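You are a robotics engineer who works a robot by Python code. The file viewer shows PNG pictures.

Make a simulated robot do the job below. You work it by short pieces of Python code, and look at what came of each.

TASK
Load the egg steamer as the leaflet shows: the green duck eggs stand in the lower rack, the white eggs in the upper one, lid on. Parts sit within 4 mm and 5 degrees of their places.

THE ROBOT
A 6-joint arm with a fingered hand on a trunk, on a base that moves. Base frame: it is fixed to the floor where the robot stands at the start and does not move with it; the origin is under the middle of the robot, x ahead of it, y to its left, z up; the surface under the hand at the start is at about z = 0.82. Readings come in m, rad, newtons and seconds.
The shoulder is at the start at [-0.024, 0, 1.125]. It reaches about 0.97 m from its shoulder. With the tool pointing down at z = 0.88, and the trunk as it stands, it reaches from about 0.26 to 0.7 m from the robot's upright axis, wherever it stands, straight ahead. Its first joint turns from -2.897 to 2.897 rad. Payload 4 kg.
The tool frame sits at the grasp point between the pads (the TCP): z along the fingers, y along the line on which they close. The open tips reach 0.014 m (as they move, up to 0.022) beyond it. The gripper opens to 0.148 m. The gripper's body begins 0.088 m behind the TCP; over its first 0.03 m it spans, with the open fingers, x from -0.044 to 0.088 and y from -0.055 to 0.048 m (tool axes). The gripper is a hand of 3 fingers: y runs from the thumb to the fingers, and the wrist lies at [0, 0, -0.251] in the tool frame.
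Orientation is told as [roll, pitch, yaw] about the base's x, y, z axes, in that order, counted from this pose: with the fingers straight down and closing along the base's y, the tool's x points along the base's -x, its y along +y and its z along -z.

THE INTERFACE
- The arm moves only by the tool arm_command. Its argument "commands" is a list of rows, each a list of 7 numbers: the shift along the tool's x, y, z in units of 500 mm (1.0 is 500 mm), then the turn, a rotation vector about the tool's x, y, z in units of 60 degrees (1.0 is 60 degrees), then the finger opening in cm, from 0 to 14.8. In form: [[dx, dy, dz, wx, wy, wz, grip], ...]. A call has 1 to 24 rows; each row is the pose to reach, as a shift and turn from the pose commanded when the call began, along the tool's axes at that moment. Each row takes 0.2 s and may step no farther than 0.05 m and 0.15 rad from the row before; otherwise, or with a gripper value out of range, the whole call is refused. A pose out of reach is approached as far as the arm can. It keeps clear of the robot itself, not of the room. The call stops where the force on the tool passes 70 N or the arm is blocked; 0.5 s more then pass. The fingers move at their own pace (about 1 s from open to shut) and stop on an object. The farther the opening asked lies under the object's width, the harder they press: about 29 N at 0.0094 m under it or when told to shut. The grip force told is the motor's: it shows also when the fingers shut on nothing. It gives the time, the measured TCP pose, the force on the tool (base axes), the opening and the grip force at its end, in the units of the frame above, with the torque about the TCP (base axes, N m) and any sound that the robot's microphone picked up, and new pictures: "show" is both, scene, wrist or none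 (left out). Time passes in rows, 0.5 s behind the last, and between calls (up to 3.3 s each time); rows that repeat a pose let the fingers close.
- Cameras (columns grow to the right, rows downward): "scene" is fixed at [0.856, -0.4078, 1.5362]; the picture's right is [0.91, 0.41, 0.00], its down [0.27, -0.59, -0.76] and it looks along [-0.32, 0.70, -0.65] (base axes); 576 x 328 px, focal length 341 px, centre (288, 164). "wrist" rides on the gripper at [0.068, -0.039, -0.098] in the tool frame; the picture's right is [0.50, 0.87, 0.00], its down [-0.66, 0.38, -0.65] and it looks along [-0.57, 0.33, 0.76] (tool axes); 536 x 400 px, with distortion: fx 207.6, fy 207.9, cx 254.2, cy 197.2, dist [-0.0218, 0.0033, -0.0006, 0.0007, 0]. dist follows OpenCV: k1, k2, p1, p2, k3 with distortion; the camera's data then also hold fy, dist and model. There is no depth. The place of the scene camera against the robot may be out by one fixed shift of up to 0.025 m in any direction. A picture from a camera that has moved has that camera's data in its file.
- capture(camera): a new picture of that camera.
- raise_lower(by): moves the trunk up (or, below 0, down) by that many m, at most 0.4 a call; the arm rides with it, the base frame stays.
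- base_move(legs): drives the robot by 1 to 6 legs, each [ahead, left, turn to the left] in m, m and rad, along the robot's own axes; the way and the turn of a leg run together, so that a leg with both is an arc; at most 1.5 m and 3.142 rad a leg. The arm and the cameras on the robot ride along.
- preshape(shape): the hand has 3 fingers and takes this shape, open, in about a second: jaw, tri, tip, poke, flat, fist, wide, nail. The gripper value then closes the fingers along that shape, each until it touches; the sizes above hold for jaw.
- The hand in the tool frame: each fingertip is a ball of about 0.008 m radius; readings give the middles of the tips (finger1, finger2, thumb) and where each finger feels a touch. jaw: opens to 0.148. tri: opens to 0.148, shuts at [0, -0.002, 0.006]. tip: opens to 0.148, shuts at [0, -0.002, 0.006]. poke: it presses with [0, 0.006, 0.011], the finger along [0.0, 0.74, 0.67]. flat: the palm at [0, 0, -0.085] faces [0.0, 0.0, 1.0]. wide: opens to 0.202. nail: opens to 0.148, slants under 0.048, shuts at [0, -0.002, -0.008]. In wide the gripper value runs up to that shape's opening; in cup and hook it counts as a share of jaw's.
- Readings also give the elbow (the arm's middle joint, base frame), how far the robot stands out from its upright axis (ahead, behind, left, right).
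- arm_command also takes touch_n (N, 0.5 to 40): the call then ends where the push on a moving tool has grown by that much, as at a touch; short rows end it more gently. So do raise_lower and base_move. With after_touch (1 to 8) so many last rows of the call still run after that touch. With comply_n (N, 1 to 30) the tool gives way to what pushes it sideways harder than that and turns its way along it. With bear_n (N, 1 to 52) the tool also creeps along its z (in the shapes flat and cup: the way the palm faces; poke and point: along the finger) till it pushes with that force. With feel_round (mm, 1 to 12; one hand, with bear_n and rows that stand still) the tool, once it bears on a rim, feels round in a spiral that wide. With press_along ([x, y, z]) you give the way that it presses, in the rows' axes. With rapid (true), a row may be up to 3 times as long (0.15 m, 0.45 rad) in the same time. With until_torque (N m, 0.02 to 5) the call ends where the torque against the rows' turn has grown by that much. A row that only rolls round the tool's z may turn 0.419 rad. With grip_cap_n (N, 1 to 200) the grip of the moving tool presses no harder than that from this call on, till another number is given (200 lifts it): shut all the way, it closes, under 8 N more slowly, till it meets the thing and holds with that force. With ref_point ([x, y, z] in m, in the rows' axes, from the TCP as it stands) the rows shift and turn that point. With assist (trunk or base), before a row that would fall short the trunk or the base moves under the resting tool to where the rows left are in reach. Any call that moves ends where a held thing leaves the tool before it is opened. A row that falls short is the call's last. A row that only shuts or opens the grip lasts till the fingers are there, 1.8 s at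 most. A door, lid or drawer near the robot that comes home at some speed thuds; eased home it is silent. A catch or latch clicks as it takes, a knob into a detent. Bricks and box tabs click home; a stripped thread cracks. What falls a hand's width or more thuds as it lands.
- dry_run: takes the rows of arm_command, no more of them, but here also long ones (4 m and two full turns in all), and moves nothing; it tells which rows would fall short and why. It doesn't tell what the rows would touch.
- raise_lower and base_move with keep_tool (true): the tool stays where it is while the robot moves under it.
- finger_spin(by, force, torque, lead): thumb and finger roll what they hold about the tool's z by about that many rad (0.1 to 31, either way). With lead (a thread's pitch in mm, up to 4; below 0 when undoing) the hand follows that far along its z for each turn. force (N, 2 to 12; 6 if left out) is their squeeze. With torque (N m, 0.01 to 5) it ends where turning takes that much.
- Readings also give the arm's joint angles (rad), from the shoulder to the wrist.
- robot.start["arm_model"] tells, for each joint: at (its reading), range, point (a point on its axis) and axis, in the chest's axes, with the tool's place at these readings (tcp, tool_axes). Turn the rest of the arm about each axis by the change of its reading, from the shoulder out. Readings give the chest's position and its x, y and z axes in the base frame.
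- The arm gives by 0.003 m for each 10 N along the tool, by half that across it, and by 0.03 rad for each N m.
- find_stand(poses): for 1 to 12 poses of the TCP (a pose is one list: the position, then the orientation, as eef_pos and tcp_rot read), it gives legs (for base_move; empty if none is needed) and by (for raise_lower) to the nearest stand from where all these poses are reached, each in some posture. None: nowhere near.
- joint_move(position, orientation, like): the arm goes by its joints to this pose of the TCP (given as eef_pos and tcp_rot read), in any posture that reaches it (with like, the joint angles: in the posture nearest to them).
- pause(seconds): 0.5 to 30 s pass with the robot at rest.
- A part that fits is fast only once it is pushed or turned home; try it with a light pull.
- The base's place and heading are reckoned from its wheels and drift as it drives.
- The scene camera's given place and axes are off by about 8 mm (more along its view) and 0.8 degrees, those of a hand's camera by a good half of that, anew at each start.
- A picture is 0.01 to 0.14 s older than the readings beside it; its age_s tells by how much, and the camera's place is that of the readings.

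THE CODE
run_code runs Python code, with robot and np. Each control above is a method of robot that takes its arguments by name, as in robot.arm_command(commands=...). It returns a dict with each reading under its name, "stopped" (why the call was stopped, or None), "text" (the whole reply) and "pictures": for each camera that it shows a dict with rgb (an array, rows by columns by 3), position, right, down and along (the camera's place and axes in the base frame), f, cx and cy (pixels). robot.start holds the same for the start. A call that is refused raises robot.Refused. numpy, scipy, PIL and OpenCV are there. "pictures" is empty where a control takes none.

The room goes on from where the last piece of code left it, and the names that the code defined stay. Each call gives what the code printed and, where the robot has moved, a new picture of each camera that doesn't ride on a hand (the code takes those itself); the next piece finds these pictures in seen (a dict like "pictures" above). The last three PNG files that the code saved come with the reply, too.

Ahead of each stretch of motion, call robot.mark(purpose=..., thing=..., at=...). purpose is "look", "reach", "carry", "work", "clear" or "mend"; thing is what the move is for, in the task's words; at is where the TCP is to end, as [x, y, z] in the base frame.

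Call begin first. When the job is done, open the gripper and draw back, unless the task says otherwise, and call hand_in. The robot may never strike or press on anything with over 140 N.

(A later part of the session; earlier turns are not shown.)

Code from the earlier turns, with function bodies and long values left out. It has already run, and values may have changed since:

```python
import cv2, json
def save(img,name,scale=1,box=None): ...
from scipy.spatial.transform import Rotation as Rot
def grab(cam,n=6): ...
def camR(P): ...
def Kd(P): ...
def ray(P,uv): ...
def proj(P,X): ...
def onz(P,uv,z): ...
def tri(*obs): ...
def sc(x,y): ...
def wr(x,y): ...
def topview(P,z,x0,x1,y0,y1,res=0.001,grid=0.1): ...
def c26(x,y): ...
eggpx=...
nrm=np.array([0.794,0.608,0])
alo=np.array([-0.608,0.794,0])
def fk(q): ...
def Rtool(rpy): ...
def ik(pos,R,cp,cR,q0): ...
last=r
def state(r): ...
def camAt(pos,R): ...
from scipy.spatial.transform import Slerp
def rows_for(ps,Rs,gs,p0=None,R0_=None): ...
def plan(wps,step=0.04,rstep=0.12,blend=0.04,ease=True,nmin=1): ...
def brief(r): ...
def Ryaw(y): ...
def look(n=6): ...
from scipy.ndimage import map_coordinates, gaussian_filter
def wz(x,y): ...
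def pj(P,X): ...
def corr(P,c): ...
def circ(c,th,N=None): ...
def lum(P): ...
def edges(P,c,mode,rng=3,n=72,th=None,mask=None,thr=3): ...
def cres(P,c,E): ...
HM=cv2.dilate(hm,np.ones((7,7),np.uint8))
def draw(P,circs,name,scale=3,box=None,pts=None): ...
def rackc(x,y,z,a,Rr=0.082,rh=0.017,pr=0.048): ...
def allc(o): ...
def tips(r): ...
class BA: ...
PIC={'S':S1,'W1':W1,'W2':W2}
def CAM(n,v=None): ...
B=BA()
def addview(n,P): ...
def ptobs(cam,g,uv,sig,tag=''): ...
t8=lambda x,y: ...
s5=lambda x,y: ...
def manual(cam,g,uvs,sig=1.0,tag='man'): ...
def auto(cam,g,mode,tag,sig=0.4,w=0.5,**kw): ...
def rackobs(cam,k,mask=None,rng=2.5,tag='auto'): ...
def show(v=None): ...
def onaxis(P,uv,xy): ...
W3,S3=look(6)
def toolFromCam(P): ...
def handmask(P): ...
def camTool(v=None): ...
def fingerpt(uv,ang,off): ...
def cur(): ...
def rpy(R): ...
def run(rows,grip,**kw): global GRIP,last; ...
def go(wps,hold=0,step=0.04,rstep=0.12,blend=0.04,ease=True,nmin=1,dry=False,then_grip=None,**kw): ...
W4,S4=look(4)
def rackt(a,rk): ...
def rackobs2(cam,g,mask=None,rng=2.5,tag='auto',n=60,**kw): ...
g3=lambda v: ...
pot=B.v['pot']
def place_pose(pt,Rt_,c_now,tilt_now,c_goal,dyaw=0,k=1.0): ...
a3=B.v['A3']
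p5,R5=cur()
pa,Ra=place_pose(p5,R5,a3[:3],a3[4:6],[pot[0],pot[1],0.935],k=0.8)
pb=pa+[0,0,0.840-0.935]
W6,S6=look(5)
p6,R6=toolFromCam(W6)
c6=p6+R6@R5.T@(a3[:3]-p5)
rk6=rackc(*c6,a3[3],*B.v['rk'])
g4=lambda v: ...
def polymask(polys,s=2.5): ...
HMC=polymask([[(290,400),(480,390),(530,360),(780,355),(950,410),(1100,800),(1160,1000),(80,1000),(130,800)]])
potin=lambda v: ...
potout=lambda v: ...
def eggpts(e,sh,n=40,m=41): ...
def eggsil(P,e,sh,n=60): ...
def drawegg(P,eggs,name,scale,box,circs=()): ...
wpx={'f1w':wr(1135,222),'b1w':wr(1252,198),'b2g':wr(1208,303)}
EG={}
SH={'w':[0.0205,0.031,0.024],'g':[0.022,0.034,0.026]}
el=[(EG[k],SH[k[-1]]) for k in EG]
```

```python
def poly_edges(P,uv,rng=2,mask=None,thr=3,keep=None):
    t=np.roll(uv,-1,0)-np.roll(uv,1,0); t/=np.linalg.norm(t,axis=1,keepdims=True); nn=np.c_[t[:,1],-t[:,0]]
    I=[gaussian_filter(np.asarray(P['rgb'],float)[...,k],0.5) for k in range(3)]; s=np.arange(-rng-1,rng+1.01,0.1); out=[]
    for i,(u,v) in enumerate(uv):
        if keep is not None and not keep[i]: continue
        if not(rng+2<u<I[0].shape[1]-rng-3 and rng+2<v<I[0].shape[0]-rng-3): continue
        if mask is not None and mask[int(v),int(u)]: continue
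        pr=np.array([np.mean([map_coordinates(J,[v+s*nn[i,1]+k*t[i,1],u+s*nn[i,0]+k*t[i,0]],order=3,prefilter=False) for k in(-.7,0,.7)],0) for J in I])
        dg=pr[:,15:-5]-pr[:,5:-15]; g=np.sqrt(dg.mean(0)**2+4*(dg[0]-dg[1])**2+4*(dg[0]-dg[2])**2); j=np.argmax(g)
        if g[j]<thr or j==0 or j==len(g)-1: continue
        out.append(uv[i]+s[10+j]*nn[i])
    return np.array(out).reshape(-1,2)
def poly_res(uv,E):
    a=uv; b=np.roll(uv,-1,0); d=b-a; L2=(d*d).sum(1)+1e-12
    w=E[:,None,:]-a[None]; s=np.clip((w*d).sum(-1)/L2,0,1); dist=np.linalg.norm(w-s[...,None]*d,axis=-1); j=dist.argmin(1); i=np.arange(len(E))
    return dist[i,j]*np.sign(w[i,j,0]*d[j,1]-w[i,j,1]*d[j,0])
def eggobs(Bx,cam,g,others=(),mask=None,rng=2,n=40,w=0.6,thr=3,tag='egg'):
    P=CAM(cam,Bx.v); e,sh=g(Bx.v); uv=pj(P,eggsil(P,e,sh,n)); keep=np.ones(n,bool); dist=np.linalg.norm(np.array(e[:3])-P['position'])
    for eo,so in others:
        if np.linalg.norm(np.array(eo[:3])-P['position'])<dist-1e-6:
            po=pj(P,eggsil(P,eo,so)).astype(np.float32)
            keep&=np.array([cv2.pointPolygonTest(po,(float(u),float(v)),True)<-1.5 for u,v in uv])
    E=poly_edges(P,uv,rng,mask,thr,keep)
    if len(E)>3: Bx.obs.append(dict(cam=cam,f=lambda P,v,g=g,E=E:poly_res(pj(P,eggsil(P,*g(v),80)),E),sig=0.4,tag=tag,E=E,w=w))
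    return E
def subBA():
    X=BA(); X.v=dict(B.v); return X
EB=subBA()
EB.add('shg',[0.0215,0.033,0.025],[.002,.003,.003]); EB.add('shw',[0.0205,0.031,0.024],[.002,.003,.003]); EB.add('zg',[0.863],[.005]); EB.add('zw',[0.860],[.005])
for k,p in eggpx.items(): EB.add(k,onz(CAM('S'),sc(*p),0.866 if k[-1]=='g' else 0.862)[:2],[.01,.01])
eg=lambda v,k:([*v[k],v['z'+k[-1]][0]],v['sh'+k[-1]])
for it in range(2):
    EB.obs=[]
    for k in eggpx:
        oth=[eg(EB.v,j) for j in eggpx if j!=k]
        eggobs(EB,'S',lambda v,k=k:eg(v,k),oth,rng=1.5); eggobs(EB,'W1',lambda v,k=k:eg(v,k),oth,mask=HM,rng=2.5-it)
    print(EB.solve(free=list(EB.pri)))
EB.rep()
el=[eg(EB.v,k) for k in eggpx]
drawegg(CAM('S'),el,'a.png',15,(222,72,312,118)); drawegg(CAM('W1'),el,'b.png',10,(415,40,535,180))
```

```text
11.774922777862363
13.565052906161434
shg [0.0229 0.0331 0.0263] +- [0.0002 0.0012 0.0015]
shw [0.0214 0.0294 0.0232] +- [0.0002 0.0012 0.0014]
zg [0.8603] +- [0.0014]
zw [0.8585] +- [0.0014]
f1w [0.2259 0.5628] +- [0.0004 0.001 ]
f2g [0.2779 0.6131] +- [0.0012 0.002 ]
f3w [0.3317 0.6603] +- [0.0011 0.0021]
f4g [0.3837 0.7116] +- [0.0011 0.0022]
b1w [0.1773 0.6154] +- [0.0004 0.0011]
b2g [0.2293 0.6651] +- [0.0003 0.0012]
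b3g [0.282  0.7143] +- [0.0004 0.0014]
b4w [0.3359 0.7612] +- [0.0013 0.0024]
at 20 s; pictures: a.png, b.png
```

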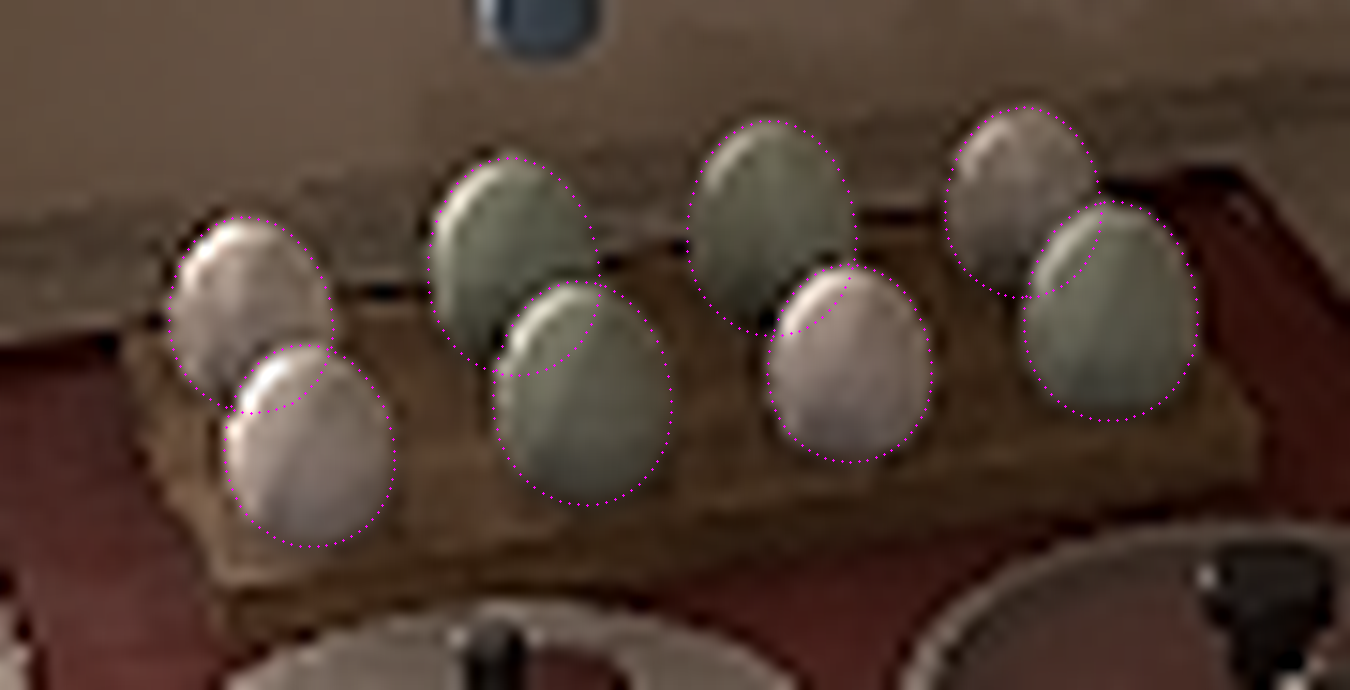

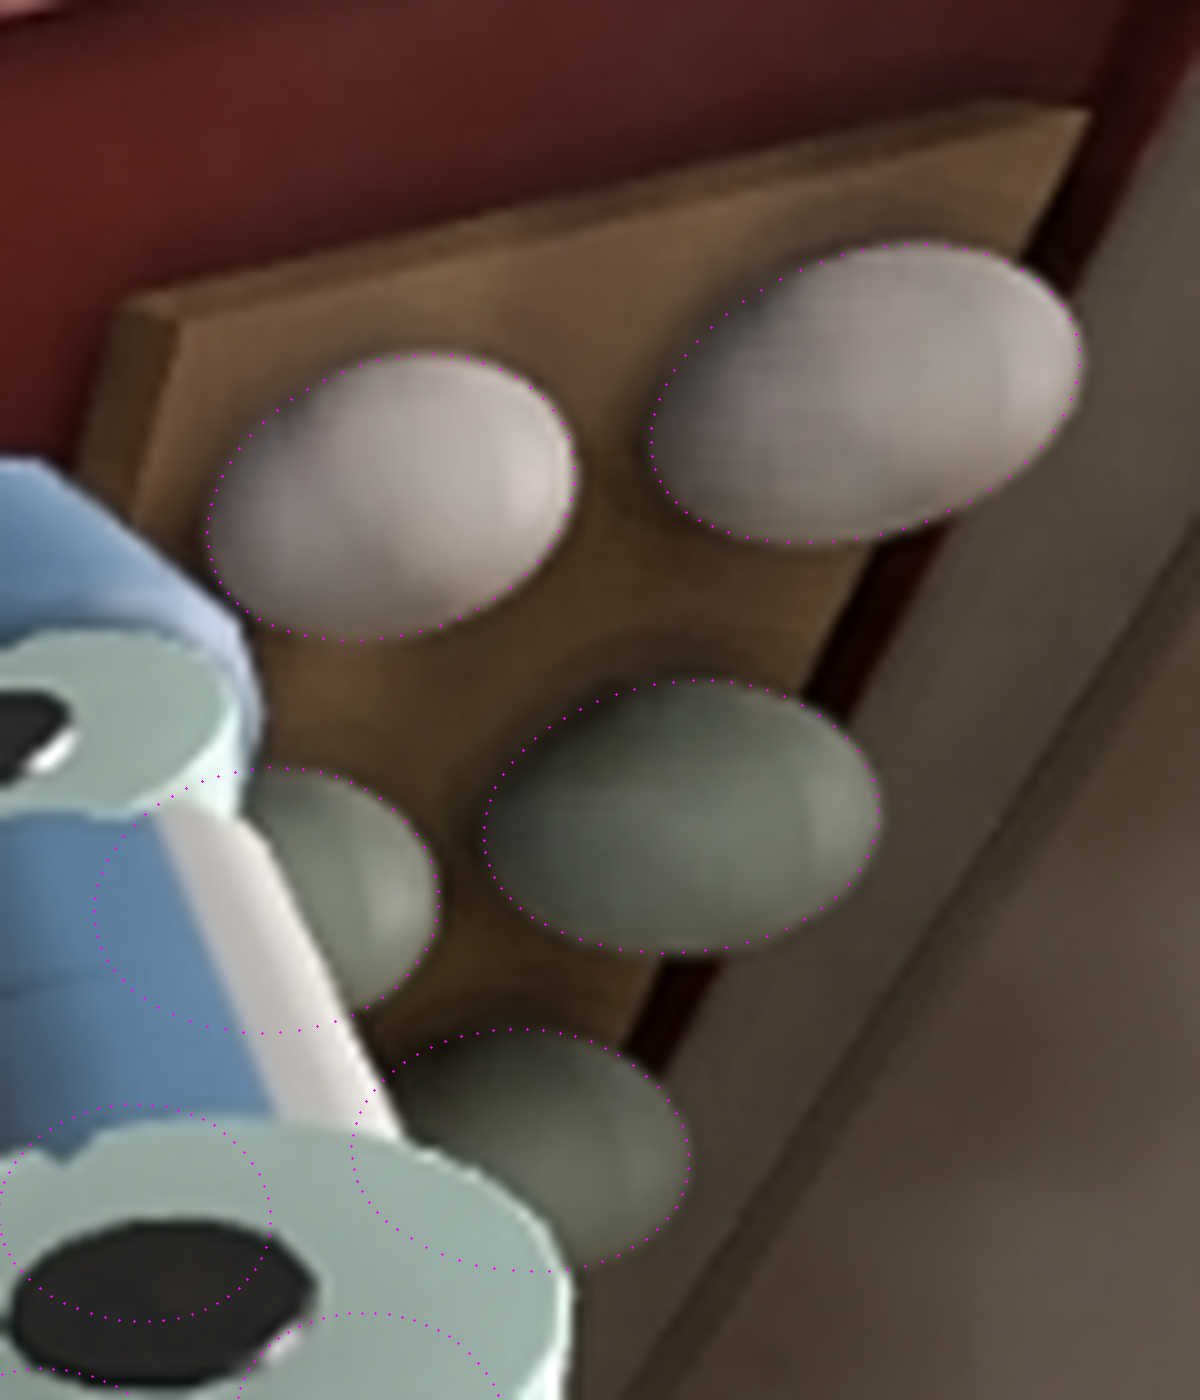

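```python
from scipy.optimize import minimize
FT={'f':([0.0135,0.034,0.055,0.082],[(0.0433,-0.0399),(0.0579,-0.0445),(0.0655,-0.0487),(0.0648,-0.0485)],[(0.0293,-0.0102),(0.0502,-0.0127),(0.066,-0.016),(0.0756,-0.0182)]),
    't':([0.013,0.038,0.055,0.082],[(0.0468,-0.040),(0.0638,-0.0465),(0.068,-0.050),(0.0655,-0.0476)],[(0.0254,-0.0161),(0.0494,-0.0175),(0.063,-0.018),(0.0767,-0.0183)])}
FANG=np.radians([30,150,-90])
def handpts(rho):
    rho=np.broadcast_to(rho,3); P=[];Rd=[];Fi=[]
    for i in range(3):
        xs,pip,dip=FT['t' if i==2 else 'f']
        f=lambda L:np.array([np.interp(rho[i],xs,np.array(L)[:,k]) for k in range(2)])
        J=[np.array([rho[i],0.006]),f(dip),f(pip),np.array([0.039,-0.086])]; rr=[0.009,0.0095,0.0105,0.0115]
        e=np.array([np.cos(FANG[i]),np.sin(FANG[i])])
        for j in range(3):
            for s in np.linspace(0,1,5,endpoint=False):
                q=J[j]*(1-s)+J[j+1]*s; P.append([*(e*q[0]),q[1]]); Rd.append(rr[j]*(1-s)+rr[j+1]*s); Fi.append(i)
    for q,r_ in [((0,0,-0.115),0.03),((0.072,-0.042,-0.108),0.02)]+[((0.036*np.cos(a),0.036*np.sin(a),-0.1),0.016) for a in np.arange(6)*np.pi/3+np.pi/6]:
        P.append(q);Rd.append(r_);Fi.append(-1)
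    return np.array(P),np.array(Rd),np.array(Fi)
PH=np.linspace(-np.pi/2,np.pi/2,361)
def eggdist(X,c,sh,normal=False):
    d=np.atleast_2d(X)-c; r=np.hypot(d[:,0],d[:,1]); z=d[:,2]
    pr=sh[0]*np.cos(PH); pz=np.where(PH>0,sh[1],sh[2])*np.sin(PH)
    D=np.hypot(r[:,None]-pr,z[:,None]-pz); j=D.argmin(1); dist=D[np.arange(len(r)),j]
    ins=(r/sh[0])**2+(z/np.where(z>0,sh[1],sh[2]))**2<1; dist=np.where(ins,-dist,dist)
    if not normal: return dist
    cp=np.c_[d[:,0]/r*pr[j],d[:,1]/r*pr[j],pz[j]]; n=(d-cp)/dist[:,None]; return dist,n,cp+c
def handR(al,be,psi):
    """al tilt of the wrist toward azimuth be; psi yaw"""
    return Rot.from_rotvec(al*np.array([-np.sin(be),np.cos(be),0])).as_matrix()@Ryaw(psi)
def solve_grip(Rh,h,sh):
    """tips' middle at height h over the equator; returns centre xy, rho, worst slope"""
    E=np.c_[np.cos(FANG),np.sin(FANG),np.zeros(3)]@Rh.T; x=np.array([0,0,sh[0]+0.007])
    for _ in range(6):
        T=np.array([x[0],x[1],h])+x[2]*E; d,n,cp=eggdist(T,np.zeros(3),sh,True)
        J=np.c_[n[:,0],n[:,1],(n*E).sum(1)]; x=x-np.linalg.solve(J,d-0.007)
    sl=np.degrees(np.arcsin(np.clip(n@(-Rh[:,2]),-1,1)))
    return np.array([x[0],x[1],h]),x[2],sl
def wallclear(X,Rd,c,rin,zrim):
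    r=np.hypot(X[:,0]-c[0],X[:,1]-c[1]); dz=X[:,2]-zrim
    return np.where(dz<0,rin-r,np.where(r<rin,np.hypot(rin-r,dz),dz))-Rd
def clear_pot(Rh,cg,rho,sh,nb,depth,heq,extra=0.003):
    """local frame: egg equator centre at origin, x outward"""
    out={}
    P,Rd,Fi=handpts(rho+extra); X=(P-[0,0,0.006])@Rh.T+cg
    out['wall']=wallclear(X,Rd,[-0.0491,0],0.086,depth-heq).min()
    r=np.hypot(X[:,0]+0.0491,X[:,1]); z=X[:,2]+heq
    out['post']=min((np.hypot(np.maximum(r-0.0075,0),np.maximum(0,np.maximum(z-0.043,0.027-z)))-Rd).min(),(np.hypot(r-0.004,np.maximum(0,z-0.03))-Rd).min())
    out['disc']=(z-Rd).min()
    for k in nb: out['n%d'%k]=(eggdist(X,np.array([0.0491*(np.cos(k*np.pi/2)-1),0.0491*np.sin(k*np.pi/2),0]),sh)-Rd).min()
    return out
shg=EB.v['shg']; shw=EB.v['shw']
def best(sh,nb,depth,heq,slmax,almax=40,starts=None):
    res=[]
    def cost(x):
        Rh=handR(*x[:3]); cg,rho,sl=solve_grip(Rh,x[3]*0.01,sh); c=clear_pot(Rh,cg,rho,sh,nb,depth,heq)
        return -min(c.values())*1000+max(0,np.abs(sl).max()-slmax)*1.0+max(0,abs(np.degrees(x[0]))-almax)+0.02*abs(np.degrees(x[0]))
    for psi in (starts if starts is not None else np.arange(12)*np.pi/6):
        r=minimize(cost,[0.3,np.pi,psi,1.0],method='Nelder-Mead',options=dict(maxfev=300,xatol=0.005,fatol=0.02,initial_simplex=np.array([0.3,np.pi,psi,1.0])+np.r_[np.zeros((1,4)),np.diag([.15,.4,.2,.3])])); res.append((r.fun,r.x))
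    res.sort(key=lambda a:a[0])
    for f,x in res[:4]:
        Rh=handR(*x[:3]); cg,rho,sl=solve_grip(Rh,x[3]*0.01,sh); c=clear_pot(Rh,cg,rho,sh,nb,depth,heq)
        print('   al,be,psi',np.degrees(x[:3]).round(0),'h',round(x[3]*10,1),'rho',round(rho,4),'sl',sl.round(0),{k:round(float(v*1000),1) for k,v in c.items()})
    return res
import time; t=time.time()
for slmax in (15,22,30):
    for nb in ([],[1,2,3]):
        print(slmax,nb); best(shg,nb,0.066,0.0167,slmax,starts=np.arange(6)*np.pi/3+np.pi/6 if nb==[] else None)
print(time.time()-t)
```

```text
15 []
   al,be,psi [ 40. 172.  80.] h 8.0 rho 0.0307 sl [15. 15. -4.] {'wall': 4.2, 'post': 21.2, 'disc': 4.1}
   al,be,psi [ 29. 165.  58.] h 7.8 rho 0.0301 sl [15. 12. -1.] {'wall': 3.5, 'post': 5.6, 'disc': 4.0}
   al,be,psi [ 40. 181. 208.] h 8.3 rho 0.0307 sl [-3. 15. 15.] {'wall': 3.3, 'post': 25.4, 'disc': 4.3}
   al,be,psi [ 33. 161. 176.] h 6.9 rho 0.0305 sl [-4. 15. 11.] {'wall': 1.5, 'post': 3.9, 'disc': 1.5}
15 [1, 2, 3]
   al,be,psi [ 29. 192. 131.] h 6.8 rho 0.0302 sl [ 9. 15. -2.] {'wall': 5.0, 'post': 0.8, 'disc': 0.8, 'n1': 0.8, 'n2': 2.3, 'n3': 17.7}
   al,be,psi [ 23. 173.  49.] h 5.0 rho 0.0302 sl [12.  6. -2.] {'wall': 0.6, 'post': 0.6, 'disc': 0.8, 'n1': 20.3, 'n2': 7.1, 'n3': 0.6}
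   al,be,psi [ 30. 163. 170.] h 6.2 rho 0.0304 sl [-4. 14.  9.] {'wall': 0.6, 'post': 0.6, 'disc': 0.6, 'n1': 15.8, 'n2': 1.6, 'n3': 0.7}
   al,be,psi [ 24. 153.  55.] h 8.9 rho 0.0297 sl [15. 14.  0.] {'wall': 0.6, 'post': 0.5, 'disc': 8.4, 'n1': 16.2, 'n2': 13.4, 'n3': 0.5}
22 []
   al,be,psi [ 40. 165.  70.] h 12.5 rho 0.0296 sl [22. 20.  3.] {'wall': 8.1, 'post': 11.8, 'disc': 8.1}
   al,be,psi [ 40. 164. 192.] h 13.1 rho 0.0294 sl [ 5. 22. 22.] {'wall': 7.8, 'post': 12.4, 'disc': 9.8}
   al,be,psi [ 40. 167. 194.] h 12.5 rho 0.0296 sl [ 4. 22. 22.] {'wall': 7.4, 'post': 14.8, 'disc': 8.8}
   al,be,psi [ 29. 176.  57.] h 10.8 rho 0.0294 sl [22. 12.  4.] {'wall': 5.2, 'post': 5.0, 'disc': 5.0}
22 [1, 2, 3]
   al,be,psi [ 20. 203. 122.] h 15.2 rho 0.028 sl [20. 22. 11.] {'wall': 1.8, 'post': 1.9, 'disc': 16.1, 'n1': 1.8, 'n2': 21.3, 'n3': 16.0}
   al,be,psi [ 22. 151.  58.] h 12.7 rho 0.0288 sl [20. 18.  6.] {'wall': 1.5, 'post': 1.4, 'disc': 13.7, 'n1': 15.3, 'n2': 19.0, 'n3': 1.4}
   al,be,psi [ 29. 200. 240.] h 13.0 rho 0.029 sl [ 4. 19. 22.] {'wall': 1.4, 'post': 1.4, 'disc': 10.7, 'n1': 1.5, 'n2': 12.1, 'n3': 9.6}
   al,be,psi [ 30. 159. 300.] h 12.6 rho 0.0291 sl [20.  5. 22.] {'wall': 1.4, 'post': 1.5, 'disc': 10.4, 'n1': 9.3, 'n2': 11.8, 'n3': 1.3}
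30 []
   al,be,psi [ 40. 169. 192.] h 17.2 rho 0.0276 sl [13. 30. 28.] {'wall': 11.3, 'post': 11.4, 'disc': 13.1}
   al,be,psi [ 40. 170. 190.] h 16.7 rho 0.0278 sl [13. 29. 27.] {'wall': 11.1, 'post': 11.2, 'disc': 11.6}
   al,be,psi [ 40. 173.  72.] h 16.5 rho 0.0279 sl [29. 25. 13.] {'wall': 11.1, 'post': 12.7, 'disc': 11.2}
   al,be,psi [ 31. 189.  57.] h 14.1 rho 0.0284 sl [30. 16. 12.] {'wall': 7.3, 'post': 6.2, 'disc': 6.2}
30 [1, 2, 3]
   al,be,psi [ 23. 150.  65.] h 20.7 rho 0.0258 sl [29. 30. 18.] {'wall': 4.8, 'post': 4.4, 'disc': 21.9, 'n1': 10.5, 'n2': 28.6, 'n3': 4.5}
   al,be,psi [ 19. 203. 117.] h 21.4 rho 0.0254 sl [30. 29. 20.] {'wall': 4.0, 'post': 4.2, 'disc': 23.8, 'n1': 4.3, 'n2': 29.0, 'n3': 14.3}
   al,be,psi [ 28. 204. 232.] h 20.0 rho 0.0261 sl [16. 30. 29.] {'wall': 3.7, 'post': 3.6, 'disc': 20.5, 'n1': 5.8, 'n2': 24.6, 'n3': 5.9}
   al,be,psi [ 24. 201. 358.] h 20.8 rho 0.0257 sl [30. 18. 29.] {'wall': 2.9, 'post': 2.9, 'disc': 21.4, 'n1': 2.9, 'n2': 23.5, 'n3': 13.7}
13.321607112884521
at 20 s; pictures: none, as the robot has not moved
```

```python
def sphere_outline(P,c,r,n=40):
    d=np.array(c)-P['position']; L=np.linalg.norm(d); w=d/L; u=np.cross(w,[0.1,0.2,1]); u/=np.linalg.norm(u); v=np.cross(w,u); th=np.linspace(0,2*np.pi,n,endpoint=False)
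    return pj(P,np.array(c)-w*r*r/L+r*np.sqrt(1-r*r/L/L)*(np.outer(np.cos(th),u)+np.outer(np.sin(th),v)))
def handoverlay(P,rho,pose=None,name=None,scale=3.2,box=(30,70,480,290)):
    X,Rd,Fi=handpts(rho); p,R=pose if pose is not None else toolFromCam(PIC[P])
    C=CAM(P); pts=np.vstack([sphere_outline(C,p+R@X[i],Rd[i]) for i in range(45) if i%5==0])
    return draw(C,[],name,scale,box,pts=pts)
a=handoverlay('W6',[0.0135,0.0125,0.013]); b=handoverlay('W3',[0.034,0.034,0.038])
save(np.vstack([a,b]),'a.png')
a=handoverlay('S4',[0.0135,0.0125,0.013],toolFromCam(W4),None,14,(243,118,293,163)); b=handoverlay('S3',[0.034,0.034,0.038],toolFromCam(W3),None,14,(240,106,290,151))
save(np.hstack([a,b]),'b.png')
```

```text
at 20 s; pictures: a.png, b.png
```

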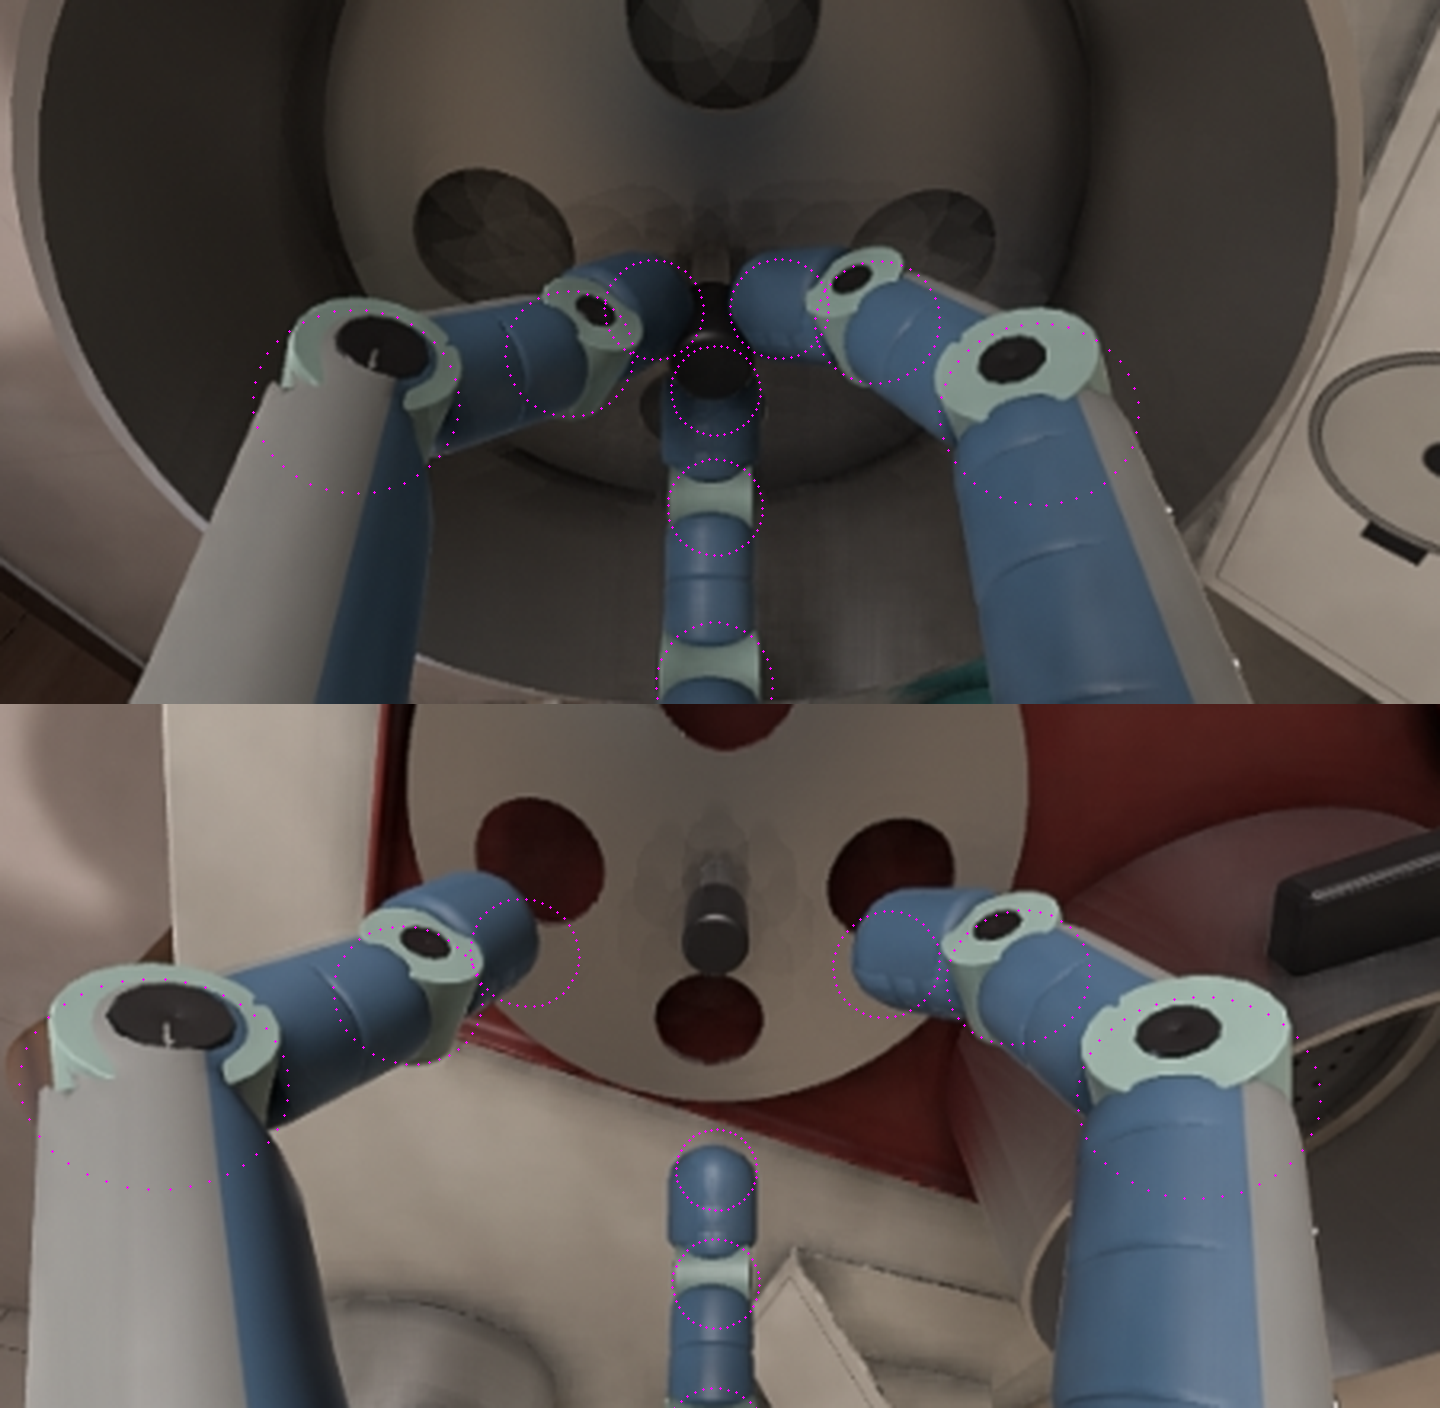

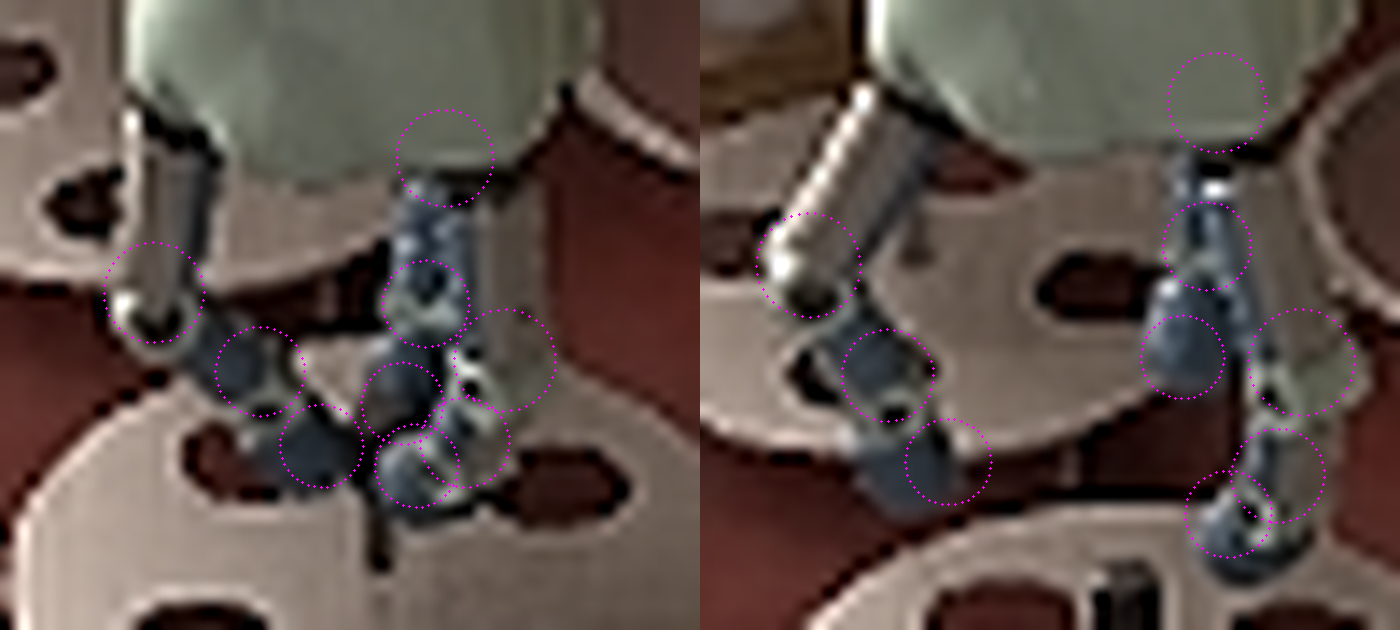

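```python
FT={'f':([0.0135,0.0366,0.055,0.082],[(0.0433,-0.0399),(0.0579,-0.0445),(0.0645,-0.048),(0.0648,-0.0485)],[(0.0293,-0.0102),(0.0502,-0.0127),(0.064,-0.015),(0.0756,-0.0182)]),
    't':([0.013,0.0405,0.055,0.082],[(0.0468,-0.040),(0.0638,-0.0465),(0.067,-0.049),(0.0655,-0.0476)],[(0.0254,-0.0161),(0.0494,-0.0175),(0.061,-0.018),(0.0767,-0.0183)])}
def handpts(rho):
    rho=np.broadcast_to(rho,3); P=[];Rd=[];Fi=[]
    for i in range(3):
        xs,pip,dip=FT['t' if i==2 else 'f']
        f=lambda L:np.array([np.interp(rho[i],xs,np.array(L)[:,k]) for k in range(2)])
        J=[np.array([rho[i]+(0.0035 if i==2 else 0.001),0.005]),f(dip),f(pip),np.array([0.039,-0.086])]; rr=[0.0098 if i==2 else 0.0092,0.0095,0.010,0.0115]
        e=np.array([np.cos(FANG[i]),np.sin(FANG[i])])
        for j in range(3):
            for s in np.linspace(0,1,5,endpoint=False):
                q=J[j]*(1-s)+J[j+1]*s; P.append([*(e*q[0]),q[1]]); Rd.append(rr[j]*(1-s)+rr[j+1]*s); Fi.append(i)
    for q,r_ in [((0,0,-0.115),0.03),((0.072,-0.042,-0.108),0.02)]+[((0.036*np.cos(a),0.036*np.sin(a),-0.1),0.016) for a in np.arange(6)*np.pi/3+np.pi/6]:
        P.append(q);Rd.append(r_);Fi.append(-1)
    return np.array(P),np.array(Rd),np.array(Fi)
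def best(sh,nb,depth,heq,slmax,almax,starts,margin=0.002,verbose=True):
    res=[]
    def cost(x):
        Rh=handR(*x[:3]); cg,rho,sl=solve_grip(Rh,x[3]*0.01,sh); c=clear_pot(Rh,cg,rho,sh,nb,depth,heq)
        return -min(v-(margin if k[0]=='n' else 0) for k,v in c.items())*1000+max(0,np.abs(sl).max()-slmax)*1.0+max(0,abs(np.degrees(x[0]))-almax)+0.02*abs(np.degrees(x[0]))
    for be,psi in starts:
        x0=np.array([0.35,np.radians(be),np.radians(psi),1.2])
        for _ in range(2):
            r=minimize(cost,x0,method='Nelder-Mead',options=dict(maxfev=250,xatol=0.005,fatol=0.02,initial_simplex=x0+np.r_[np.zeros((1,4)),np.diag([.08,.2,.1,.2])])); x0=r.x
        res.append((r.fun,r.x)); x=r.x
        Rh=handR(*x[:3]); cg,rho,sl=solve_grip(Rh,x[3]*0.01,sh); c=clear_pot(Rh,cg,rho,sh,nb,depth,heq)
        if verbose: print('   al,be,psi',np.degrees(x[:3]).round(0),'h',round(x[3]*10,1),'rho',round(rho,4),'sl',sl.round(0),{k:round(float(v*1000),1) for k,v in c.items()})
    return res
ST=[(200,0),(160,58),(200,122),(160,180),(200,240),(160,300)]
SOL={}
for nb in ([],[1,2],[2,3],[1,2,3]):
    print(nb); SOL[tuple(nb)]=best(shg,nb,0.066,0.0167,21,27,ST)
```

```text
[]
   al,be,psi [ 27. 195.   4.] h 12.1 rho 0.0291 sl [21.  5. 16.] {'wall': 1.4, 'post': 1.4, 'disc': 9.2}
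   al,be,psi [ 27. 161.  57.] h 11.8 rho 0.0292 sl [20. 16.  5.] {'wall': 1.8, 'post': 1.8, 'disc': 9.6}
   al,be,psi [ 27. 202. 122.] h 12.6 rho 0.029 sl [18. 21.  6.] {'wall': 1.8, 'post': 2.0, 'disc': 11.5}
   al,be,psi [ 27. 160. 177.] h 12.2 rho 0.0291 sl [ 4. 20. 18.] {'wall': 1.3, 'post': 1.3, 'disc': 10.3}
   al,be,psi [ 27. 190. 243.] h 11.5 rho 0.0292 sl [ 4. 16. 21.] {'wall': 0.8, 'post': 1.0, 'disc': 6.3}
   al,be,psi [ 27. 167. 298.] h 11.7 rho 0.0292 sl [16.  5. 21.] {'wall': 1.0, 'post': 1.0, 'disc': 7.0}
[1, 2]
   al,be,psi [ 25. 204.   5.] h 11.0 rho 0.0293 sl [20.  3. 16.] {'wall': -0.3, 'post': -0.3, 'disc': 10.1, 'n1': 1.7, 'n2': 14.1}
   al,be,psi [ 27. 161.  57.] h 11.8 rho 0.0292 sl [20. 16.  5.] {'wall': 1.8, 'post': 1.8, 'disc': 9.6, 'n1': 13.1, 'n2': 13.6}
   al,be,psi [ 21. 205. 123.] h 14.3 rho 0.0283 sl [20. 21.  9.] {'wall': 0.8, 'post': 0.8, 'disc': 15.7, 'n1': 2.9, 'n2': 21.4}
   al,be,psi [ 27. 160. 177.] h 12.2 rho 0.0291 sl [ 4. 20. 18.] {'wall': 1.3, 'post': 1.3, 'disc': 10.3, 'n1': 13.4, 'n2': 13.7}
   al,be,psi [ 26. 196. 243.] h 11.4 rho 0.0292 sl [ 4. 16. 21.] {'wall': -0.0, 'post': -0.0, 'disc': 7.8, 'n1': 2.0, 'n2': 12.9}
   al,be,psi [ 27. 167. 298.] h 11.7 rho 0.0292 sl [16.  5. 21.] {'wall': 1.0, 'post': 1.0, 'disc': 7.0, 'n1': 12.4, 'n2': 12.2}
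[2, 3]
   al,be,psi [ 27. 195.   4.] h 12.1 rho 0.0291 sl [21.  5. 16.] {'wall': 1.4, 'post': 1.4, 'disc': 9.2, 'n2': 12.8, 'n3': 14.0}
   al,be,psi [ 21. 155.  57.] h 14.0 rho 0.0284 sl [20. 20.  8.] {'wall': 0.6, 'post': 0.6, 'disc': 15.4, 'n2': 21.2, 'n3': 2.9}
   al,be,psi [ 27. 202. 122.] h 12.6 rho 0.029 sl [18. 21.  6.] {'wall': 1.8, 'post': 2.0, 'disc': 11.5, 'n2': 15.6, 'n3': 12.5}
   al,be,psi [ 24. 158. 175.] h 13.1 rho 0.0287 sl [ 7. 21. 18.] {'wall': 0.0, 'post': 0.1, 'disc': 12.5, 'n2': 16.2, 'n3': 2.1}
   al,be,psi [ 27. 190. 243.] h 11.5 rho 0.0292 sl [ 4. 16. 21.] {'wall': 0.8, 'post': 1.0, 'disc': 6.3, 'n2': 11.6, 'n3': 13.3}
   al,be,psi [ 26. 160. 298.] h 11.9 rho 0.0291 sl [18.  4. 21.] {'wall': 0.1, 'post': 0.1, 'disc': 9.2, 'n2': 14.2, 'n3': 2.1}
[1, 2, 3]
   al,be,psi [ 25. 204.   5.] h 11.0 rho 0.0293 sl [20.  3. 16.] {'wall': -0.3, 'post': -0.3, 'disc': 10.1, 'n1': 1.7, 'n2': 14.1, 'n3': 15.7}
   al,be,psi [ 21. 155.  57.] h 14.0 rho 0.0284 sl [20. 20.  8.] {'wall': 0.6, 'post': 0.6, 'disc': 15.4, 'n1': 16.4, 'n2': 21.2, 'n3': 2.9}
   al,be,psi [ 21. 205. 123.] h 14.3 rho 0.0283 sl [20. 21.  9.] {'wall': 0.8, 'post': 0.8, 'disc': 15.7, 'n1': 2.9, 'n2': 21.4, 'n3': 16.1}
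   al,be,psi [ 24. 158. 175.] h 13.1 rho 0.0287 sl [ 7. 21. 18.] {'wall': 0.0, 'post': 0.1, 'disc': 12.5, 'n1': 15.8, 'n2': 16.2, 'n3': 2.1}
   al,be,psi [ 26. 196. 243.] h 11.4 rho 0.0292 sl [ 4. 16. 21.] {'wall': -0.0, 'post': -0.0, 'disc': 7.8, 'n1': 2.0, 'n2': 12.9, 'n3': 13.9}
   al,be,psi [ 26. 160. 298.] h 11.9 rho 0.0291 sl [18.  4. 21.] {'wall': 0.1, 'post': 0.1, 'disc': 9.2, 'n1': 12.6, 'n2': 14.2, 'n3': 2.1}
at 20 s; pictures: none, as the robot has not moved
```

```python
def design(al,be,psi,h,sh):
    Rl=handR(*np.radians([al,be,psi])); cg,rho,sl=solve_grip(Rl,h,sh); return dict(Rl=Rl,cg=cg,rho=rho,sl=sl,sh=sh,psi=psi)
Rz=lambda a:Rot.from_euler('z',a).as_matrix()
def gpose(G,c,th):
    R=Rz(th)@G['Rl']; return np.array(c)+Rz(th)@G['cg']-0.006*R[:,2],R
GD={'a':design(24,157,57,0.0132,shg),'b':design(24,203,122,0.0134,shg),'a4':design(21,155,57,0.014,shg),'b4':design(21,205,123,0.0143,shg)}
for k,G in GD.items(): print(k,G['sl'].round(0),round(G['rho'],4),{j:round(float(v*1000),1) for j,v in clear_pot(G['Rl'],G['cg'],G['rho'],shg,[1,2,3],0.066,0.0167).items()})
def chest(r=None):
    r=r or last; return np.array(r['chest position']),np.array(r['chest axes']).T
print(chest(),last['trunk travel left (down, up)'],last['robot x, y, heading'])
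def ikw(p,R,j7=None):
    cp,cR=chest(); az=np.arctan2(p[1]-cp[1],p[0]-cp[0])-0.636; best_=None
    for j in ([j7] if j7 is not None else [-2,0,2]):
        q,e=ik(p,R,cp,cR,[-az,0.7,0,1.2,0,1.1,j])
        if best_ is None or e<best_[1]-1e-5: best_=(q,e)
    return best_
# side wall and back wall
for n,u in [('left wall foot',s5(330,70)),('corner',s5(617,35)),('back wall foot',s5(790,262))]:
    X=onz(CAM('S'),u,0.821); print(n,X,X@nrm,X@alo)
left=set(eggpx)
def pickscan(k,G,thp,EBv=None,cands=None):
    v=EBv or EB.v; c,sh=eg(v,k); out=[]
    for th in (cands if cands is not None else thp+np.radians(np.arange(15,166,10))):
        p,R=gpose(G,c,th); P,Rd,Fi=handpts(G['rho']+0.008); X=P@R.T+p
        cl=min([(eggdist(X,np.array(eg(v,j)[0]),eg(v,j)[1])-Rd).min() for j in left if j!=k]+[0.05])
        wv=0.52-max((X@alo+Rd).max(),(p-0.251*R[:,2])@alo+0.07)
        q,e=ikw(p,R); q2,e2=ikw(p+[0,0,0.12],R,q[6])
        out.append((th,cl,wv,q,max(e,e2))); print('    th',round(np.degrees(th)),'clear',round(cl*1000,1),'wall',round(wv,3),'q',q.round(2),'err',round(max(e,e2),4),'elbow hi',q2[3].round(2))
    return out
A4=B.v['A4']
def hole(a,i,pr=0.0491):
    th=a[3]+i*np.pi/2; return np.array([a[0]+pr*np.cos(th),a[1]+pr*np.sin(th),a[2]]),th
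for k,i,gk in [('f4g',0,'a'),('f2g',-1,'a'),('b2g',-2,'a'),('b3g',-3,'b4')]:
    hc,th=hole(A4,i); p,R=gpose(GD[gk],hc+[0,0,0.0167],th); q,e=ikw(p,R); q2,e2=ikw(p+[0,0,0.12],R,q[6])
    print(k,'hole',round(np.degrees(th)),p,q.round(2),round(e,4),q2.round(2),round(e2,4)); pickscan(k,GD[gk],th); left.discard(k)
left=set(eggpx)
```

```text
a [22. 18.  6.] 0.0287 {'wall': 1.4, 'post': 1.0, 'disc': 13.1, 'n1': 14.9, 'n2': 17.6, 'n3': 1.4}
b [19. 22.  8.] 0.0287 {'wall': 1.2, 'post': 1.6, 'disc': 13.5, 'n1': 1.0, 'n2': 18.5, 'n3': 14.1}
a4 [22. 19.  9.] 0.0284 {'wall': 0.7, 'post': 0.6, 'disc': 15.3, 'n1': 16.2, 'n2': 21.0, 'n3': 2.8}
b4 [20. 23.  9.] 0.0283 {'wall': 0.8, 'post': 0.6, 'disc': 15.6, 'n1': 3.0, 'n2': 21.1, 'n3': 16.3}
(array([0.0779, 0.0946, 1.1286]), array([[ 0.7973, -0.5941,  0.1063],
       [ 0.5889,  0.8044,  0.0786],
       [-0.1322, -0.0001,  0.9912]])) [-0.275, 0.042] [0.1235, 0.1288, 0.637]
left wall foot [0.2017 0.8002 0.821 ] 0.6467381551319772 0.5127302530142109
corner [0.4067 0.9739 0.821 ] 0.9150242522181851 0.5260402563946819
back wall foot [0.653  0.6749 0.821 ] 0.9288638534031818 0.13884482434310502
f4g hole -60 [ 0.7265 -0.0357  0.8842] [ 0.72  0.85  0.    1.33 -0.45  0.83 -1.29] 0.0 [ 0.73  0.68  0.    1.28 -0.38  1.02 -1.42] 0.0
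    th -45 clear 0.4 wall 0.015 q [-0.61  1.38  0.    0.21 -0.35  1.72 -0.54] err 0.0145 elbow hi 0.21
    th -35 clear 9.3 wall 0.011 q [-0.62  1.38  0.    0.21 -0.4   1.71 -0.69] err 0.0058 elbow hi 0.21
    th -25 clear 13.2 wall 0.011 q [-0.64  1.2   0.    0.6  -0.44  1.48 -0.76] err 0.0 elbow hi 0.48
    th -15 clear 12.6 wall 0.015 q [-0.65  1.11  0.    0.79 -0.48  1.33 -0.86] err 0.0 elbow hi 0.72
    th -5 clear 7.6 wall 0.021 q [-0.66  1.04  0.    0.95 -0.53  1.2  -0.96] err 0.0 elbow hi 0.88
    th 5 clear -0.4 wall 0.03 q [-0.66  0.97  0.    1.08 -0.58  1.08 -1.06] err 0.0 elbow hi 1.02
    th 15 clear -6.6 wall 0.042 q [-0.66  0.92  0.    1.19 -0.62  0.96 -1.17] err 0.0 elbow hi 1.14
    th 25 clear -8.5 wall 0.057 q [-0.65  0.87  0.    1.3  -0.66  0.84 -1.28] err 0.0 elbow hi 1.25
    th 35 clear -6.5 wall 0.073 q [-0.64  0.83  0.    1.38 -0.69  0.73 -1.41] err 0.0 elbow hi 1.34
    th 45 clear -5.4 wall 0.09 q [-0.62  0.79  0.    1.46 -0.71  0.62 -1.55] err 0.0 elbow hi 1.42
    th 55 clear -0.5 wall 0.109 q [-0.6   0.77  0.    1.52 -0.71  0.51 -1.73] err 0.0 elbow hi 1.48
    th 65 clear 5.5 wall 0.127 q [-0.57  0.74  0.    1.56 -0.65  0.42 -1.95] err 0.0 elbow hi 1.52
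    th 75 clear 11.6 wall 0.136 q [-0.54  0.73  0.    1.59 -0.52  0.34 -2.26] err 0.0 elbow hi 1.55
    th 85 clear 17.6 wall 0.146 q [-0.51  0.72  0.    1.6  -0.28  0.29 -2.68] err 0.0 elbow hi 1.56
    th 95 clear 15.1 wall 0.155 q [-0.46  0.72  0.    1.61  0.14  0.28  3.  ] err 0.0111 elbow hi 1.57
    th 105 clear 7.1 wall 0.16 q [-0.44  0.73  0.    1.58  0.28  0.34  2.69] err 0.0 elbow hi 1.54
f2g hole -150 [ 0.6654 -0.0221  0.8842] [ 0.82  1.04  0.    0.94 -0.03  1.46 -0.14] 0.0 [ 0.84  0.9   0.    0.88 -0.04  1.67 -0.16] 0.0
    th -135 clear 4.2 wall 0.112 q [-0.47  0.83  0.    1.36  0.23  1.16  0.77] err 0.0 elbow hi 1.32
    th -125 clear 13.2 wall 0.106 q [-0.49  0.86  0.    1.3   0.17  1.22  0.66] err 0.0 elbow hi 1.26
    th -115 clear 12.6 wall 0.102 q [-0.52  0.88  0.    1.26  0.11  1.27  0.55] err 0.0 elbow hi 1.21
    th -105 clear 10.6 wall 0.101 q [-0.55  0.9   0.    1.22  0.05  1.31  0.43] err 0.0 elbow hi 1.17
    th -95 clear 2.8 wall 0.087 q [-0.57  0.91  0.    1.2  -0.02  1.33  0.32] err 0.0 elbow hi 1.15
    th -85 clear -5.4 wall 0.071 q [-0.6   0.92  0.    1.2  -0.08  1.34  0.2 ] err 0.0 elbow hi 1.15
    th -75 clear -11.7 wall 0.057 q [-0.63  0.91  0.    1.21 -0.14  1.34  0.09] err 0.0 elbow hi 1.16
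    th -65 clear -13.2 wall 0.044 q [-0.66  0.9   0.    1.23 -0.21  1.31 -0.03] err 0.0 elbow hi 1.18
    th -55 clear -8.5 wall 0.035 q [-0.69  0.89  0.    1.27 -0.27  1.28 -0.14] err 0.0 elbow hi 1.22
    th -45 clear -2.4 wall 0.029 q [-0.71  0.87  0.    1.32 -0.34  1.23 -0.25] err 0.0 elbow hi 1.28
    th -35 clear 3.0 wall 0.025 q [-0.74  0.84  0.    1.38 -0.4   1.17 -0.35] err 0.0 elbow hi 1.34
    th -25 clear 9.3 wall 0.025 q [-0.76  0.81  0.    1.45 -0.47  1.11 -0.45] err 0.0 elbow hi 1.41
    th -15 clear 14.1 wall 0.029 q [-0.78  0.78  0.    1.52 -0.54  1.03 -0.54] err 0.0 elbow hi 1.48
    th -5 clear 6.5 wall 0.035 q [-0.79  0.74  0.    1.6  -0.61  0.95 -0.63] err 0.0 elbow hi 1.56
    th 5 clear -1.4 wall 0.044 q [-0.8   0.71  0.    1.68 -0.69  0.87 -0.71] err 0.0 elbow hi 1.64
    th 15 clear -7.5 wall 0.056 q [-0.8   0.68  0.    1.75 -0.77  0.78 -0.79] err 0.0 elbow hi 1.71
b2g hole -240 [0.679  0.039  0.8842] [ 0.93  0.88  0.    1.32 -2.59 -1.11 -2.13] 0.0 [ 0.95  0.71  0.    1.27 -2.64 -1.31 -2.03] 0.0
    th -225 clear -3.0 wall 0.092 q [-0.58  0.6   0.    1.89 -2.39 -0.31 -1.27] err 0.0595 elbow hi 2.03
    th -215 clear 1.9 wall 0.089 q [-0.56  0.62  0.    1.84 -2.43 -0.42 -1.41] err 0.0 elbow hi 1.8
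    th -205 clear 8.2 wall 0.088 q [-0.54  0.65  0.    1.77 -2.48 -0.52 -1.53] err 0.0 elbow hi 1.73
    th -195 clear 11.3 wall 0.088 q [-0.53  0.68  0.    1.7  -2.54 -0.63 -1.64] err 0.0 elbow hi 1.66
    th -185 clear 3.4 wall 0.088 q [-0.52  0.71  0.    1.63 -2.6  -0.74 -1.74] err 0.0 elbow hi 1.59
    th -175 clear -4.9 wall 0.085 q [-0.52  0.75  0.    1.55 -2.66 -0.84 -1.84] err 0.0 elbow hi 1.5
    th -165 clear -11.0 wall 0.072 q [-0.53  0.79  0.    1.46 -2.72 -0.94 -1.95] err 0.0 elbow hi 1.42
    th -155 clear -12.5 wall 0.06 q [-0.54  0.83  0.    1.38 -2.78 -1.04 -2.05] err 0.0 elbow hi 1.33
    th -145 clear -8.0 wall 0.05 q [-0.55  0.87  0.    1.29 -2.84 -1.13 -2.15] err 0.0 elbow hi 1.25
    th -135 clear 0.2 wall 0.042 q [-0.57  0.91  0.    1.21  0.25  1.21  0.88] err 0.0 elbow hi 1.16
    th -125 clear 9.5 wall 0.035 q [-0.59  0.94  0.    1.14  0.19  1.29  0.77] err 0.0 elbow hi 1.08
    th -115 clear 17.2 wall 0.031 q [-0.62  0.98  0.    1.07  0.13  1.36  0.65] err 0.0 elbow hi 1.01
    th -105 clear 15.7 wall 0.03 q [-0.64  1.    0.    1.01  0.07  1.41  0.53] err 0.0 elbow hi 0.96
    th -95 clear 15.9 wall 0.016 q [-0.67  1.02  0.    0.98  0.01  1.45  0.4 ] err 0.0 elbow hi 0.92
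    th -85 clear 10.5 wall -0.0 q [-0.7   1.04  0.    0.96 -0.05  1.47  0.28] err 0.0 elbow hi 0.9
    th -75 clear 2.4 wall -0.014 q [-0.72  1.04  0.    0.96 -0.11  1.47  0.15] err 0.0 elbow hi 0.9
b3g hole -330 [0.7423 0.0225 0.8854] [ 0.91  0.86  0.    1.34 -2.52 -0.83 -1.79] 0.0 [ 0.93  0.69  0.    1.29 -2.61 -1.03 -1.65] 0.0
    th -315 clear -1.8 wall 0.088 q [-0.66  0.68  0.    1.69 -0.33  0.31 -2.94] err 0.0042 elbow hi 1.66
    th -305 clear -0.7 wall 0.084 q [-0.63  0.68  0.    1.69 -0.07  0.3   2.91] err 0.0 elbow hi 1.65
    th -295 clear 4.2 wall 0.081 q [-0.6   0.68  0.    1.68  0.16  0.33  2.5 ] err 0.0 elbow hi 1.63
    th -285 clear 11.3 wall 0.079 q [-0.57  0.69  0.    1.65  0.32  0.39  2.17] err 0.0 elbow hi 1.6
    th -275 clear 19.5 wall 0.078 q [-0.54  0.71  0.    1.6  -2.74 -0.47 -1.23] err 0.0006 elbow hi 1.56
    th -265 clear 16.8 wall 0.078 q [-0.52  0.73  0.    1.55 -2.7  -0.57 -1.44] err 0.0 elbow hi 1.5
    th -255 clear 10.7 wall 0.079 q [-0.51  0.76  0.    1.49 -2.7  -0.67 -1.61] err 0.0 elbow hi 1.44
    th -245 clear 4.6 wall 0.082 q [-0.5   0.8   0.    1.41 -2.72 -0.77 -1.76] err 0.0 elbow hi 1.36
    th -235 clear -0.7 wall 0.075 q [-0.5   0.83  0.    1.33 -2.74 -0.87 -1.89] err 0.0 elbow hi 1.28
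    th -225 clear -3.4 wall 0.065 q [-0.5   0.88  0.    1.24 -2.77 -0.98 -2.02] err 0.0 elbow hi 1.19
    th -215 clear -3.8 wall 0.057 q [-0.5   0.92  0.    1.15 -2.81 -1.08 -2.15] err 0.0 elbow hi 1.09
    th -205 clear -5.6 wall 0.049 q [-0.51  0.97  0.    1.05  0.29  1.18  0.87] err 0.0 elbow hi 0.98
    th -195 clear -2.4 wall 0.044 q [-0.52  1.02  0.    0.94  0.25  1.28  0.75] err 0.0 elbow hi 0.87
    th -185 clear 4.2 wall 0.041 q [-0.54  1.07  0.    0.83  0.2   1.38  0.62] err 0.0 elbow hi 0.75
    th -175 clear 11.5 wall 0.039 q [-0.55  1.13  0.    0.72  0.16  1.47  0.49] err 0.0 elbow hi 0.62
    th -165 clear 18.5 wall 0.039 q [-0.57  1.18  0.    0.61  0.11  1.56  0.36] err 0.0 elbow hi 0.47
at 20 s; pictures: none, as the robot has not moved
```

```python
p,R=cur()
robot.mark(purpose='clear',thing='lower rack',at=[float(p[0]),float(p[1]),0.95])
rows=rows_for([p,p+[0,0,0.015],p+[0,0,0.04],p+[0,0,0.065]],[R]*4,[0.034,0.034,0.036,0.04])
run(rows,0.04)
W7,S7=look(5); addview('W7',W7); addview('S7',S7)
G=GD['a']; k='f2g'; thk=np.radians(-17)
pg,Rg=gpose(G,eg(EB.v,k)[0],thk)
robot.mark(purpose='reach',thing='green duck egg',at=[float(x) for x in pg])
p,R=cur(); sl=Slerp([0,1],Rot.from_matrix([R,Rg]))
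wps=[((0.66,0.07,1.0),sl(0.12).as_matrix(),0.045),((pg[0]+0.02,pg[1]-0.04,0.985),Rg,0.056),(pg+[0,0,0.047],Rg,0.056)]
go(wps,step=0.045,rstep=0.14,blend=0.05,dry=True)
go(wps,step=0.045,rstep=0.14,blend=0.05,hold=1)
print(last['fingertips'],last['joint angles'])
W8,S8=look(5); addview('W8',W8); addview('S8',S8)
el=[eg(EB.v,j) for j in left]
drawegg(CAM('W8'),el,'a.png',2.5,None)
draw(CAM('W7'),g4(B.v)+[potin(B.v),potout(B.v)],'b.png',2.5)
```

```text
t 22.3 pos [0.7032, 0.002, 0.9548] rot [0.017, 0.003, -1.518] F [-0.6, 0.2, -0.7] T [-0.02, 0.01, -0.02] open 0.0405 gf 0.0 stopped None
    joints allow a turn about the tool's z of: [3.316, -2.618]
   cam-derived [0.7021 0.002  0.9538] [ 0.0165  0.0027 -1.5154]
19 every row is in reach
fingertips at the last pose, as now bent (base frame): [[0.253, 0.611, 0.916], [0.29, 0.642, 0.92], [0.295, 0.598, 0.935]]
t 26.6 pos [0.2783, 0.6206, 0.9281] rot [-0.412, -0.07, 0.708] F [0.2, 0.3, -0.8] T [0.0, 0.04, -0.04] open 0.0545 gf 0.0 stopped None
    joints allow a turn about the tool's z of: [3.491, -2.443]
   cam-derived [0.2781 0.6201 0.9293] [-0.4119 -0.0727  0.7083]
[[0.0308, 0.018, 0.0065], [-0.0299, 0.0178, 0.0058], [0.0011, -0.0356, 0.0056]] [-0.773, 0.71, 0.0, 1.485, -0.497, 1.134, -0.571]
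at 27 s; pictures: scene, a.png, b.png
```

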